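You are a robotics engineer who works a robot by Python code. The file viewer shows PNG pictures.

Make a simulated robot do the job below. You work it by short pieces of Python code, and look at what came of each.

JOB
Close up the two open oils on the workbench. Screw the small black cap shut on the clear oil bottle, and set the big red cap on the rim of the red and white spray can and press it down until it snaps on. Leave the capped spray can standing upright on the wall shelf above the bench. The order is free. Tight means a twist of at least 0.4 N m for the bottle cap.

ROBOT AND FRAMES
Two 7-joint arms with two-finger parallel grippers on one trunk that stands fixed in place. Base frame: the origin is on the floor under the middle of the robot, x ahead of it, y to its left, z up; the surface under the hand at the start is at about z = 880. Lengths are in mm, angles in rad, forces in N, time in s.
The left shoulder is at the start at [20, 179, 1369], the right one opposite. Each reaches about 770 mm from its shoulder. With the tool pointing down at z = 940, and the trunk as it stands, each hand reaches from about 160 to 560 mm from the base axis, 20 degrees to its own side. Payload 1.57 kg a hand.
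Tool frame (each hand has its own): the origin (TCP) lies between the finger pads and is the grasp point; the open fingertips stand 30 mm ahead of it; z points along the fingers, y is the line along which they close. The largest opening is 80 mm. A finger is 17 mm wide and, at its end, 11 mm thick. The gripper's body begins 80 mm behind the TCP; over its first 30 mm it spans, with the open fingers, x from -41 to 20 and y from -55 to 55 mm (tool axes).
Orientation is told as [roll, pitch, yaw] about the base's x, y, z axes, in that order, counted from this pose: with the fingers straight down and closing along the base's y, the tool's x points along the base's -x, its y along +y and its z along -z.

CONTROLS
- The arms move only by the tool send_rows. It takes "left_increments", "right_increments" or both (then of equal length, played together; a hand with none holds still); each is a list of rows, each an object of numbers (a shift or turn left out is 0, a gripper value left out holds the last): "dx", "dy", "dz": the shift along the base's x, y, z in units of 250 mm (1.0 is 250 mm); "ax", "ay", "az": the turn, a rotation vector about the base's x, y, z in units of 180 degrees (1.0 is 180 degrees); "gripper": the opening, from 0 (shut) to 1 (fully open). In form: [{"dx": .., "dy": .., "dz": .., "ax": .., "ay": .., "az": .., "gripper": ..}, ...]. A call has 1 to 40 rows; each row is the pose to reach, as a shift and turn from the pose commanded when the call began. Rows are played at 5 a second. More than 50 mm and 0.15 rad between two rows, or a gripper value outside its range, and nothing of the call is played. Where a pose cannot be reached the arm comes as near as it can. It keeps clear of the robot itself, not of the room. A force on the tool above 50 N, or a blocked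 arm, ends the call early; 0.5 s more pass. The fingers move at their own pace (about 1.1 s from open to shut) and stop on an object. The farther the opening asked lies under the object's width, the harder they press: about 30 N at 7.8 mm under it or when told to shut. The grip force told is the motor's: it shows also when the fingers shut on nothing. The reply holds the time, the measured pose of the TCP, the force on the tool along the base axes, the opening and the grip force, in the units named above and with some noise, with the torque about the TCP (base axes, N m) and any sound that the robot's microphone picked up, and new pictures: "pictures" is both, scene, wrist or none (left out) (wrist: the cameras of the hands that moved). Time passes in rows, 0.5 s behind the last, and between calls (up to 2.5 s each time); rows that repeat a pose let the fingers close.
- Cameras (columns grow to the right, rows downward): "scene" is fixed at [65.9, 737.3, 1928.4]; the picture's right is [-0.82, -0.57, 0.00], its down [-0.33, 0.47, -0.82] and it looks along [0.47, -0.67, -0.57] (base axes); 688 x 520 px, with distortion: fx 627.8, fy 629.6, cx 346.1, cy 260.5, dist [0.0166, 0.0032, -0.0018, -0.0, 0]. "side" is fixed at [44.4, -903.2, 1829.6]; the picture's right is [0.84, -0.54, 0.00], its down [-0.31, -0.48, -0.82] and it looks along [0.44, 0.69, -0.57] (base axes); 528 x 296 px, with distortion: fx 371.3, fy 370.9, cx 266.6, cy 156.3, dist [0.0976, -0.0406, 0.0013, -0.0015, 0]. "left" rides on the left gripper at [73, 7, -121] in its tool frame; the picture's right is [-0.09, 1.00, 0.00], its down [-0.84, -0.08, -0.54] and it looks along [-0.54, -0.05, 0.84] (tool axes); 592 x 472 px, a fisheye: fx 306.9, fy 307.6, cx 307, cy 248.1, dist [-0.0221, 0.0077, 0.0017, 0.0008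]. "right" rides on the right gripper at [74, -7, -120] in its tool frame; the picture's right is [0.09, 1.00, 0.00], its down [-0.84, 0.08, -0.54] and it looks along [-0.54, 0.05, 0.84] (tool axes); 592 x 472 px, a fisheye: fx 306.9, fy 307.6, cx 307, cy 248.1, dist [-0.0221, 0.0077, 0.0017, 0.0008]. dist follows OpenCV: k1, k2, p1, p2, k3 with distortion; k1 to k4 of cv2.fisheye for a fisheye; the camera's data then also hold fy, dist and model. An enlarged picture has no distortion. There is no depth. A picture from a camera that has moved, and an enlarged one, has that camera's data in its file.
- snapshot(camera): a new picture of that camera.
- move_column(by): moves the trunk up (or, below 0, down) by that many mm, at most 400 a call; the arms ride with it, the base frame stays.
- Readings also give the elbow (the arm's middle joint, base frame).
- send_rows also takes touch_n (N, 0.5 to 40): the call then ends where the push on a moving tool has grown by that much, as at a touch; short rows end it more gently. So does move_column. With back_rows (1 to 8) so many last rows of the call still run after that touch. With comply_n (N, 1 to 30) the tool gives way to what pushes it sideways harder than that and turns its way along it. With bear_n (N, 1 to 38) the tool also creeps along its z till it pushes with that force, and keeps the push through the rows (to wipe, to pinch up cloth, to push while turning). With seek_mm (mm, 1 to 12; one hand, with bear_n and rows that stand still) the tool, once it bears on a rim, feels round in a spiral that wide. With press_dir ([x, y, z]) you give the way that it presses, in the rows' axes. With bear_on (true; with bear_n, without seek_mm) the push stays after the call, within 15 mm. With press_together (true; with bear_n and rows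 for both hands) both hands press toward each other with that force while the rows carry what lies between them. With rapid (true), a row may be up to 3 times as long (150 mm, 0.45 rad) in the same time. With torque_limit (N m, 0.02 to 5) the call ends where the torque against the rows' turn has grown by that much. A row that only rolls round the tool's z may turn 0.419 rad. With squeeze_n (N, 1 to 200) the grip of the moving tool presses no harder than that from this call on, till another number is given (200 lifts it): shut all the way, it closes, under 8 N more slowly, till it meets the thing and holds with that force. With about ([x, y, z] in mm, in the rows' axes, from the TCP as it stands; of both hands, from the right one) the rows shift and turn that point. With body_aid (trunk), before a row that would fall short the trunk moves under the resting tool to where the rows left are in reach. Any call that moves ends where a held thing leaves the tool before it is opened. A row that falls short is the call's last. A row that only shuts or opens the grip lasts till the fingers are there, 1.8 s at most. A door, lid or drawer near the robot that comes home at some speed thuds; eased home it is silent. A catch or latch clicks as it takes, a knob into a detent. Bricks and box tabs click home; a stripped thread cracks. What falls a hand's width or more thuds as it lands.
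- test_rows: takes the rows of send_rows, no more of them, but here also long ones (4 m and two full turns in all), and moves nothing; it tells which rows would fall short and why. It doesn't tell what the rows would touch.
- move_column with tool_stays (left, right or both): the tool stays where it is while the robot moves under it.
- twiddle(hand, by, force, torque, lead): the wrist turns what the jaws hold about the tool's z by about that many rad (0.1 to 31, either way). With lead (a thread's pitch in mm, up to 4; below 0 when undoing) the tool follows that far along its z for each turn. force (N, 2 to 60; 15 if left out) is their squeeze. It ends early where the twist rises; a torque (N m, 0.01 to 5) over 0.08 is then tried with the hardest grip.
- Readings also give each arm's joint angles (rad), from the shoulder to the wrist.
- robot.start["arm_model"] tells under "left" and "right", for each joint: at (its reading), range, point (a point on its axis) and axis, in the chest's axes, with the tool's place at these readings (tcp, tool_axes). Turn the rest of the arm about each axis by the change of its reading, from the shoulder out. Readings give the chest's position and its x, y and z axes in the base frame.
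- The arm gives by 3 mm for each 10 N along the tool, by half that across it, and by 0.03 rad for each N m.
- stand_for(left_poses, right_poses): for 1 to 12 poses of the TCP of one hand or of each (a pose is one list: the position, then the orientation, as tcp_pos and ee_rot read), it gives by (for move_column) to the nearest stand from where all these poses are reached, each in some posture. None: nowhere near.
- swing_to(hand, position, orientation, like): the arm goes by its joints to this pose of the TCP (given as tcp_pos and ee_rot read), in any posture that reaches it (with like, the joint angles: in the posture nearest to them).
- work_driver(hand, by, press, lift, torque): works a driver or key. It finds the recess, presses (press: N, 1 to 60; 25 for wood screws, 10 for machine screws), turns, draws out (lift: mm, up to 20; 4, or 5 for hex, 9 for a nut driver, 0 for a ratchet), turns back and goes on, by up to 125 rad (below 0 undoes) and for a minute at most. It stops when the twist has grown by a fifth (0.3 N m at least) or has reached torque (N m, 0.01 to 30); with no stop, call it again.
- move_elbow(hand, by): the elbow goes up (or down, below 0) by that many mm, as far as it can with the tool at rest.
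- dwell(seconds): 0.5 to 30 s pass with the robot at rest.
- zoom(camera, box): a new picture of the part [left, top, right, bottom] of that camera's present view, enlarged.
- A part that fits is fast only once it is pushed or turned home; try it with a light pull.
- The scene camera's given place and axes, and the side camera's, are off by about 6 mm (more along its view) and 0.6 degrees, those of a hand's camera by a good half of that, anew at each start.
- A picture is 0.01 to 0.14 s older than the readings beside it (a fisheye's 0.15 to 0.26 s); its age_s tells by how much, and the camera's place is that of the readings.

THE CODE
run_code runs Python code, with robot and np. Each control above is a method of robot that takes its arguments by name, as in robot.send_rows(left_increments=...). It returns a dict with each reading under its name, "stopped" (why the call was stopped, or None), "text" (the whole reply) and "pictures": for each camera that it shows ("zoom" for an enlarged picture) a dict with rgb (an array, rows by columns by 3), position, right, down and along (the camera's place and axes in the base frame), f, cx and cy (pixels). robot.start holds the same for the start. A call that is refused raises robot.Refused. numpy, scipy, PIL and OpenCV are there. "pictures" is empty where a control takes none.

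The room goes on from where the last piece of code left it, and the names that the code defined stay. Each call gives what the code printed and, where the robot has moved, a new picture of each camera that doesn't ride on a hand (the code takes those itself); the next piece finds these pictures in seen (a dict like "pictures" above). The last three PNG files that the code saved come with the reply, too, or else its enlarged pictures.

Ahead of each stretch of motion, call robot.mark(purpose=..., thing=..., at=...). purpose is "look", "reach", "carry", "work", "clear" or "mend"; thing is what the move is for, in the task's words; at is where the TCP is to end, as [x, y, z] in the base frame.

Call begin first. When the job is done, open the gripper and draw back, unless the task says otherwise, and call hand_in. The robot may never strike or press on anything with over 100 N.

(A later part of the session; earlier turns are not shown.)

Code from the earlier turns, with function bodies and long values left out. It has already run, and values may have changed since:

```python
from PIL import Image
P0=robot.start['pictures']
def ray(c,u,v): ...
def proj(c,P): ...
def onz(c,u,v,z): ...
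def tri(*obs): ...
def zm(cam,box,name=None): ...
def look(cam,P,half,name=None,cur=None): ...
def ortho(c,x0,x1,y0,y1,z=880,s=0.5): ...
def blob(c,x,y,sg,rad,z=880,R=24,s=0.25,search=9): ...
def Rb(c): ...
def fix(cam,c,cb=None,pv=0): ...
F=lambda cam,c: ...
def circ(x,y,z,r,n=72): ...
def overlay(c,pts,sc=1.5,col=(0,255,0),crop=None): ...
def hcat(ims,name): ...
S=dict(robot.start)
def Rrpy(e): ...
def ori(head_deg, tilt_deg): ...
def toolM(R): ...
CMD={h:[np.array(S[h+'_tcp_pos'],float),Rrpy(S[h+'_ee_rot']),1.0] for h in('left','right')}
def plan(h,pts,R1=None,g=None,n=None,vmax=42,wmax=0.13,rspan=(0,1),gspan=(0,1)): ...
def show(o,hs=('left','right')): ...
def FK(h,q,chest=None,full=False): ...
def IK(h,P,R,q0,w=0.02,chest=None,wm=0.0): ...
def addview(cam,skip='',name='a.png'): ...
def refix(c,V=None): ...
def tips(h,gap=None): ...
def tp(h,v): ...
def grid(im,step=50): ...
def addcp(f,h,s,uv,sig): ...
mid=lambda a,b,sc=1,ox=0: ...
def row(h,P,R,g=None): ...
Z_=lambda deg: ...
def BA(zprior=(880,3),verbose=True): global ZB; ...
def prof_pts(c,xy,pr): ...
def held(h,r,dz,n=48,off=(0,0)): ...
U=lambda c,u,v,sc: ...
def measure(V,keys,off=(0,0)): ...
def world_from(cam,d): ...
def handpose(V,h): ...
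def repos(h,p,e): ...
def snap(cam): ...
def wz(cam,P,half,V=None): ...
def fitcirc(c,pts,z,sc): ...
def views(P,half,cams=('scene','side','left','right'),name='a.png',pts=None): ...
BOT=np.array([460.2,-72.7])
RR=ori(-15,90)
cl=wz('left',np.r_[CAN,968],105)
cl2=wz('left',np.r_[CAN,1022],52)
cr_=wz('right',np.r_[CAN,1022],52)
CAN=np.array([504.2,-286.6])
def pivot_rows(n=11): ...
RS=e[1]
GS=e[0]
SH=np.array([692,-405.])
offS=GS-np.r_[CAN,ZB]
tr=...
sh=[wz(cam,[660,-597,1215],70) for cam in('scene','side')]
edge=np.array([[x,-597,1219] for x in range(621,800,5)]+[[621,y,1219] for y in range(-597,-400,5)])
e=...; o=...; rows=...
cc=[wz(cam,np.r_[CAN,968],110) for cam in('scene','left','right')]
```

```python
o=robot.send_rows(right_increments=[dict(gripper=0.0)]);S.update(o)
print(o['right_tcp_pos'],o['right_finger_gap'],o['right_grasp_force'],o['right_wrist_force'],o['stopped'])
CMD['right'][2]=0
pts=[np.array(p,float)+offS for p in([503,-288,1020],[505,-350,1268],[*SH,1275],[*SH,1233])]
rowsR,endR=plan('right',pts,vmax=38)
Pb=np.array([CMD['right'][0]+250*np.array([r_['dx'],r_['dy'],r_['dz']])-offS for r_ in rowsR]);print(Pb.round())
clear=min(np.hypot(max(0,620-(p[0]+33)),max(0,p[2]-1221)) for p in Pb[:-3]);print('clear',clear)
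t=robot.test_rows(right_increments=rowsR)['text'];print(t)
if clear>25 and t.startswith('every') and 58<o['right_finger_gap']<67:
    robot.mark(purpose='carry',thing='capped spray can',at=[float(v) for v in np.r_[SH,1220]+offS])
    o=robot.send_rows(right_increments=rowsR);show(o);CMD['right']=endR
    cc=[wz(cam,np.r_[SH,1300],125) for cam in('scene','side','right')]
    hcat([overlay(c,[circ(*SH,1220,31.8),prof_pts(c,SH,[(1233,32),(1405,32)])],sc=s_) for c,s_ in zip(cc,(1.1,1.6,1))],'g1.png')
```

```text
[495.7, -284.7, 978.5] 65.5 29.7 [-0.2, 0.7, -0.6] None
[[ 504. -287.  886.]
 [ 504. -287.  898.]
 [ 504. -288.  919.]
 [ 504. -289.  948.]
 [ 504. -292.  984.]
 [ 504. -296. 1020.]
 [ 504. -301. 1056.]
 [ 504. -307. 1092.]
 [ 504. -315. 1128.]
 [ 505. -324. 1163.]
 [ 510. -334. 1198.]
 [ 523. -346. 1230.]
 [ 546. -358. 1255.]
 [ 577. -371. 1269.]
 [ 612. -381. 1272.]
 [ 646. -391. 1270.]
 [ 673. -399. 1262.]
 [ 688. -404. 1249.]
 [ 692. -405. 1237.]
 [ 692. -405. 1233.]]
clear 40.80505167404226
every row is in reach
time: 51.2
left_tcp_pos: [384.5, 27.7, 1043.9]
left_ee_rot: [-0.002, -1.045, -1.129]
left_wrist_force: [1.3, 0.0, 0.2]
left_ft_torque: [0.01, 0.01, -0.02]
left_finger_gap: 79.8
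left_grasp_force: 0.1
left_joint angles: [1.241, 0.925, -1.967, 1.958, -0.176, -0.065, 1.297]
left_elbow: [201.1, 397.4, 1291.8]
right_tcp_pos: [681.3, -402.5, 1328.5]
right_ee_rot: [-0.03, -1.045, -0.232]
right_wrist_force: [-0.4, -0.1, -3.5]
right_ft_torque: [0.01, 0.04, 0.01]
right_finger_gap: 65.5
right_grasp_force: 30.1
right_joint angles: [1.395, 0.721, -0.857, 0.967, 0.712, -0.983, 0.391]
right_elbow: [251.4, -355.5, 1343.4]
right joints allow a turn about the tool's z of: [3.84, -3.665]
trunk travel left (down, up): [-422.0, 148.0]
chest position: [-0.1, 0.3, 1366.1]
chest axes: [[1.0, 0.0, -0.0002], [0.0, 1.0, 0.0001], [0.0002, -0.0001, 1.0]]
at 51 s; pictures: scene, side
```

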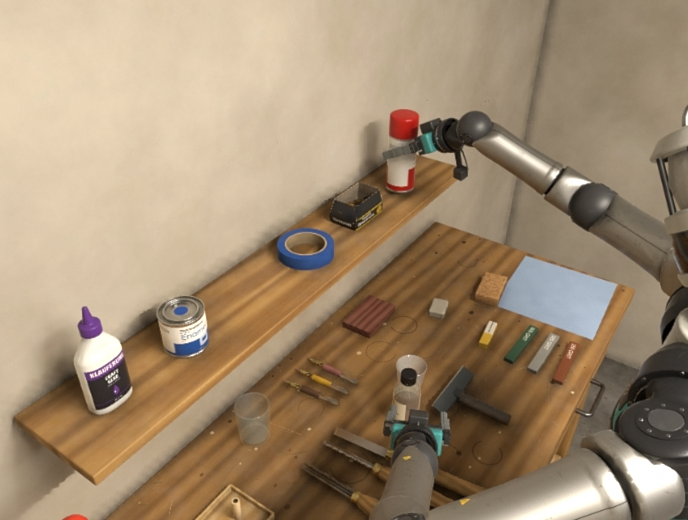

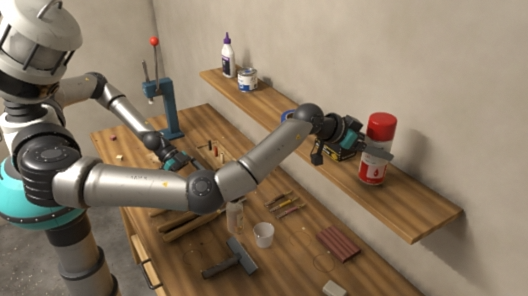

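View /workdir/runs/start0/g1.png

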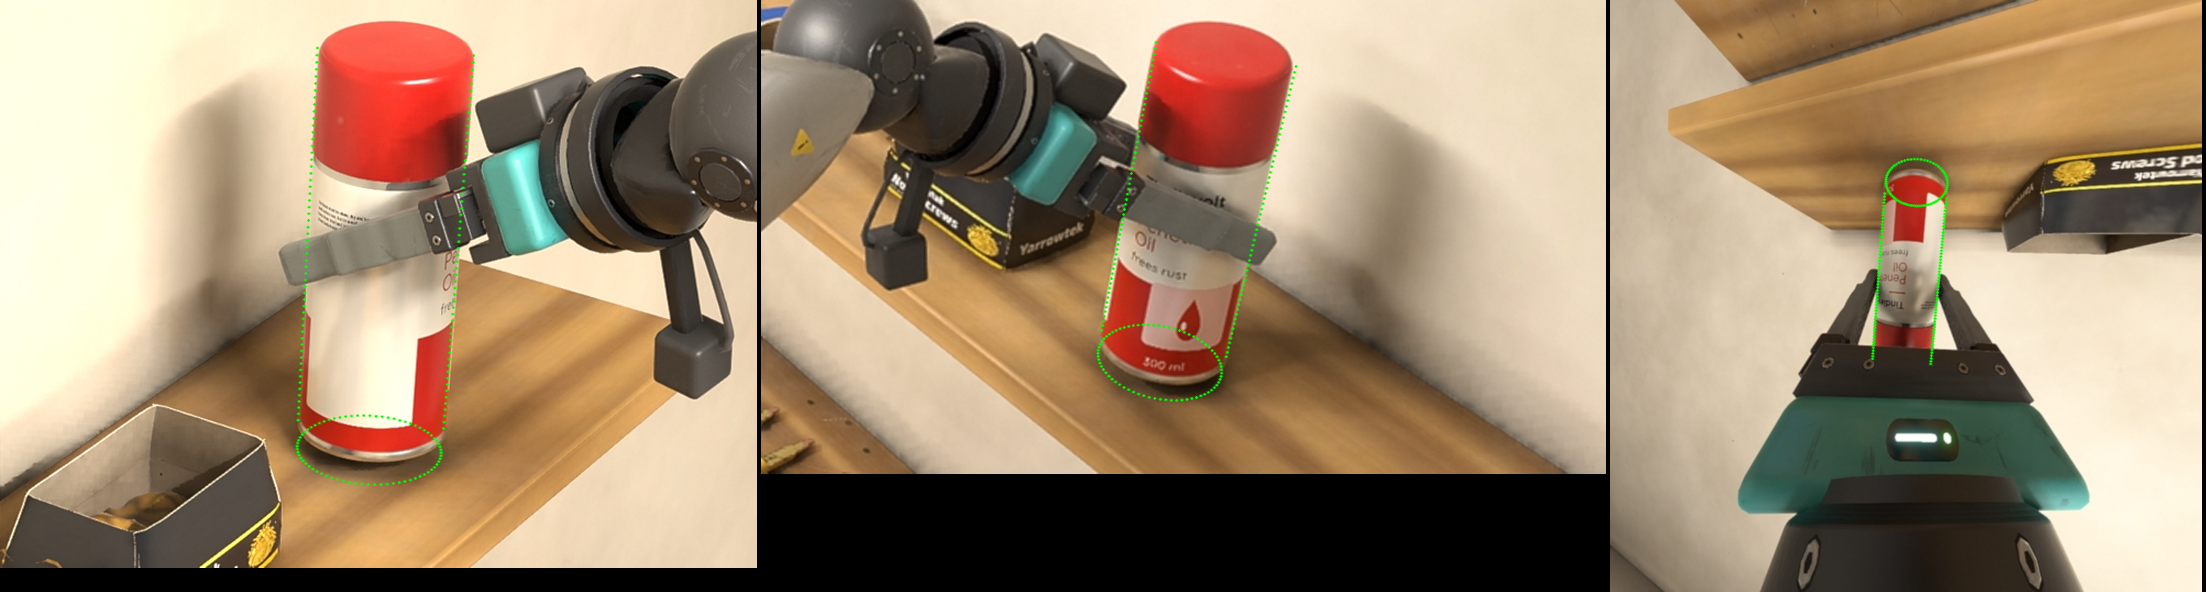

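```python
rows=[dict(dz=float(-d_/250)) for d_ in(4,8,10.5,12.5,14.5,16.5,18.5,20.5)]
o=robot.send_rows(right_increments=rows,touch_n=4);show(o)
if o['stopped'] and o['right_wrist_force'][2]>-2.0:
    CMD['right'][0]=np.array(o['right_tcp_pos'])
    zR=toolM(RS)[:,2];goal=CMD['right'][0]-zR*150
    robot.mark(purpose='clear',thing='capped spray can',at=[float(v) for v in goal])
    rowsR,endR=plan('right',[goal],g=1.0,n=7)
    o=robot.send_rows(right_increments=[dict(gripper=1.0)]+rowsR);show(o);CMD['right']=endR
cc=[wz(cam,np.r_[SH,1300],125) for cam in('scene','side','right')]
hcat([overlay(c,[circ(*SH,1220,31.8)],sc=s_) for c,s_ in zip(cc,(1.1,1.6,1))],'g1.png')
```

```text
time: 52.9
left_tcp_pos: [384.3, 27.8, 1044.0]
left_ee_rot: [-0.002, -1.045, -1.129]
left_wrist_force: [-0.5, -0.2, 0.0]
left_ft_torque: [0.0, -0.01, 0.01]
left_finger_gap: 79.8
left_grasp_force: 0.1
left_joint angles: [1.239, 0.925, -1.967, 1.958, -0.176, -0.065, 1.297]
left_elbow: [201.1, 397.4, 1291.8]
right_tcp_pos: [684.7, -403.4, 1318.7]
right_ee_rot: [-0.025, -1.047, -0.235]
right_wrist_force: [0.4, -0.7, 0.1]
right_ft_torque: [0.1, -0.02, 0.01]
right_finger_gap: 65.6
right_grasp_force: 29.6
right_joint angles: [1.368, 0.724, -0.855, 0.974, 0.703, -0.963, 0.405]
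right_elbow: [254.4, -356.4, 1335.9]
right joints allow a turn about the tool's z of: [3.84, -3.665]
trunk travel left (down, up): [-419.0, 151.0]
chest position: [-0.4, 0.5, 1366.2]
chest axes: [[1.0, 0.0, 0.0], [0.0, 1.0, 0.0], [0.0, 0.0, 1.0]]
stopped in row 6 (right hand): the force on the tool changed by as much as was asked; the commanded pose now lies on the row's line, as far along as the tool got
time: 55.1
left_tcp_pos: [384.3, 27.7, 1044.0]
left_ee_rot: [-0.002, -1.045, -1.129]
left_wrist_force: [0.4, 0.4, 0.1]
left_ft_torque: [-0.03, 0.01, -0.03]
left_finger_gap: 79.8
left_grasp_force: 0.1
left_joint angles: [1.239, 0.925, -1.967, 1.958, -0.176, -0.065, 1.297]
left_elbow: [201.1, 397.4, 1291.8]
right_tcp_pos: [558.7, -371.4, 1393.2]
right_ee_rot: [-0.025, -1.047, -0.235]
right_wrist_force: [0.3, 0.5, 0.2]
right_ft_torque: [-0.01, 0.03, -0.03]
right_finger_gap: 80.0
right_grasp_force: 0.0
right_joint angles: [1.309, 1.045, -0.74, 1.705, 0.784, -1.389, 0.66]
right_elbow: [181.6, -421.8, 1345.3]
right joints allow a turn about the tool's z of: [4.014, -3.84]
trunk travel left (down, up): [-419.0, 151.0]
chest position: [-0.4, 0.4, 1366.2]
chest axes: [[1.0, 0.0, 0.0], [0.0, 1.0, 0.0001], [0.0, -0.0001, 1.0]]
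at 55 s; pictures: scene, side
```

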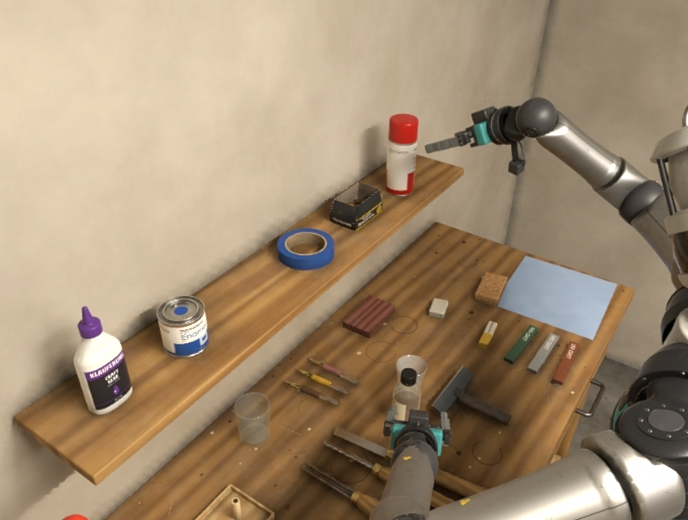

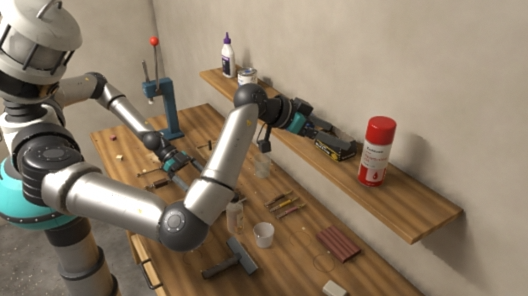

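View /workdir/runs/start0/g1.png

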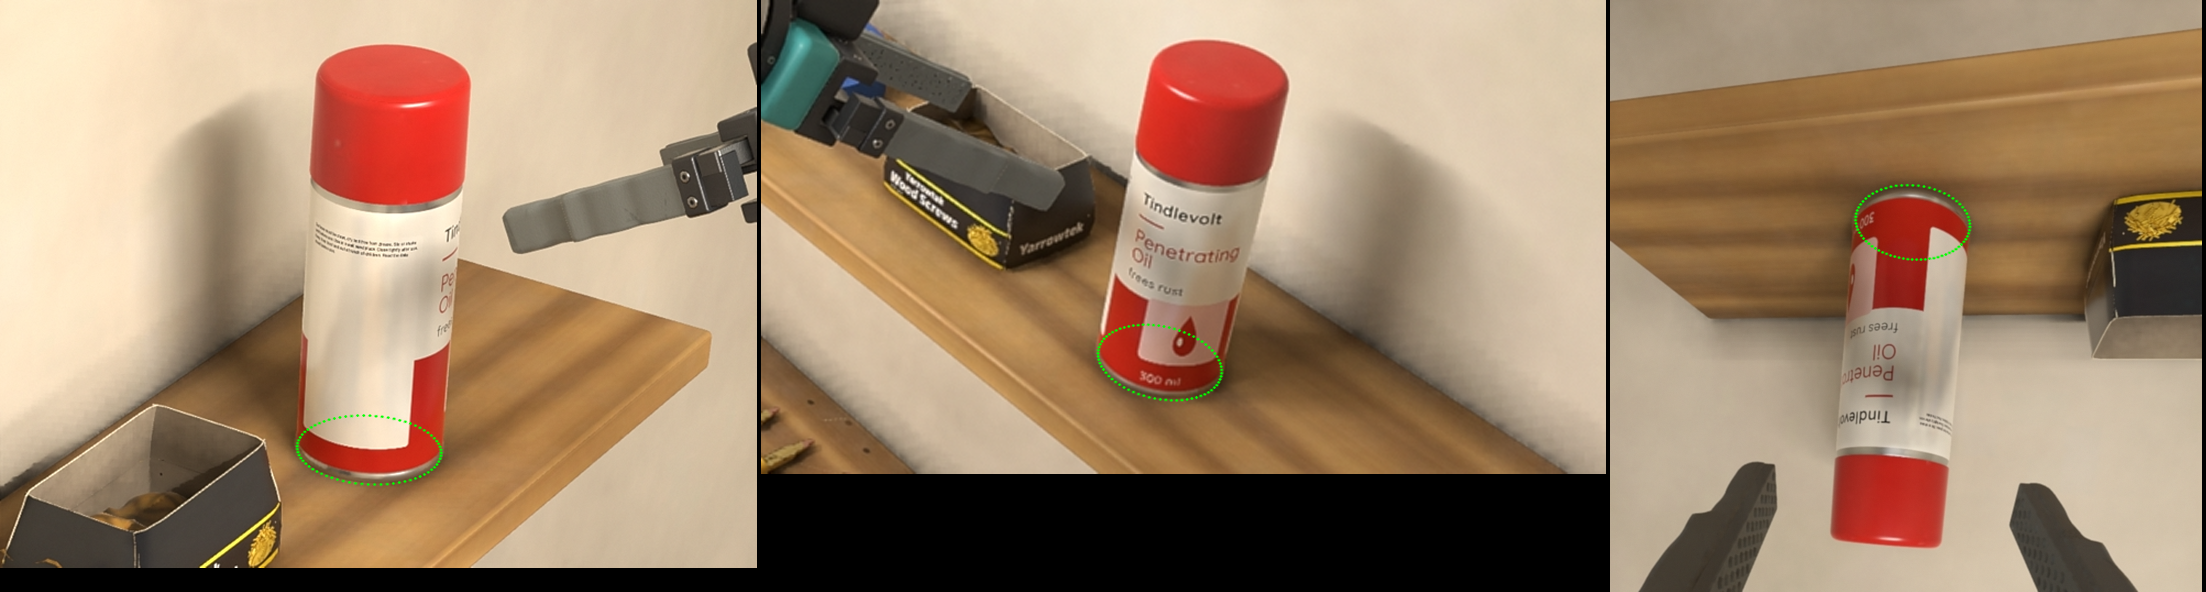

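```python
now=robot.snapshot(camera='scene')['pictures']['scene']['rgb']
df=np.clip(np.abs(now.astype(int)-P0['scene']['rgb']).astype(int)*4,0,255).astype(np.uint8)
cl=wz('left',np.r_[BOT,960],95)
hcat([df,np.ascontiguousarray(cl['rgb'][::-1,::-1])],'h1.png')
```

```text
at 55 s; pictures: h1.png
```

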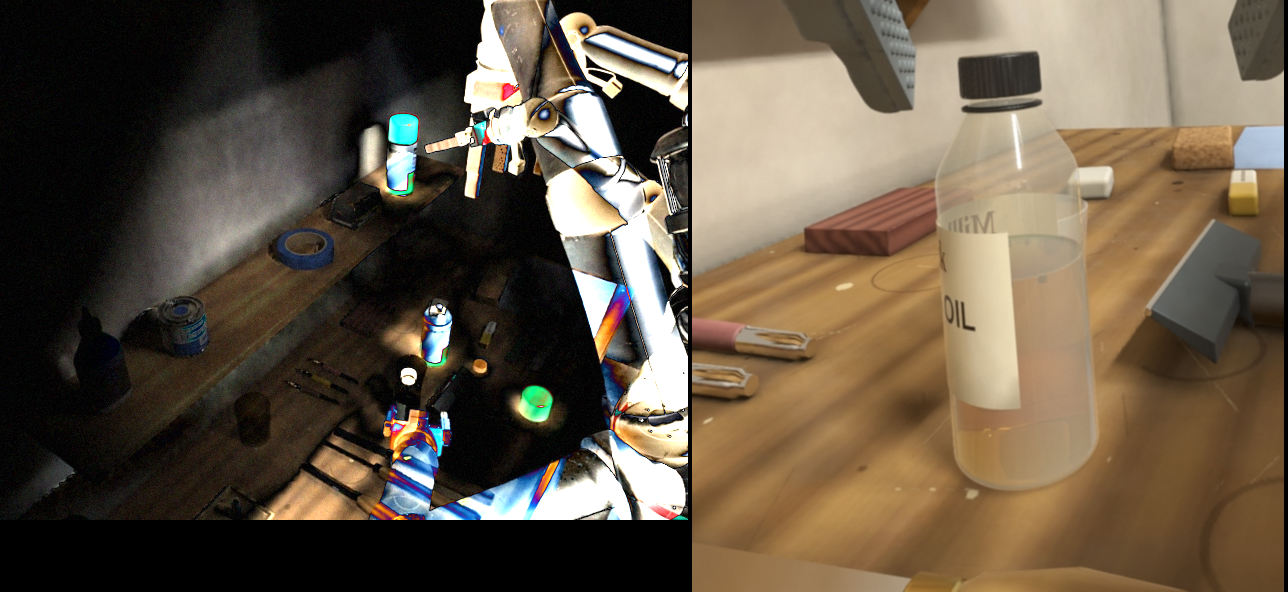

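Request:
hand_in()

```text
Handed in.
```

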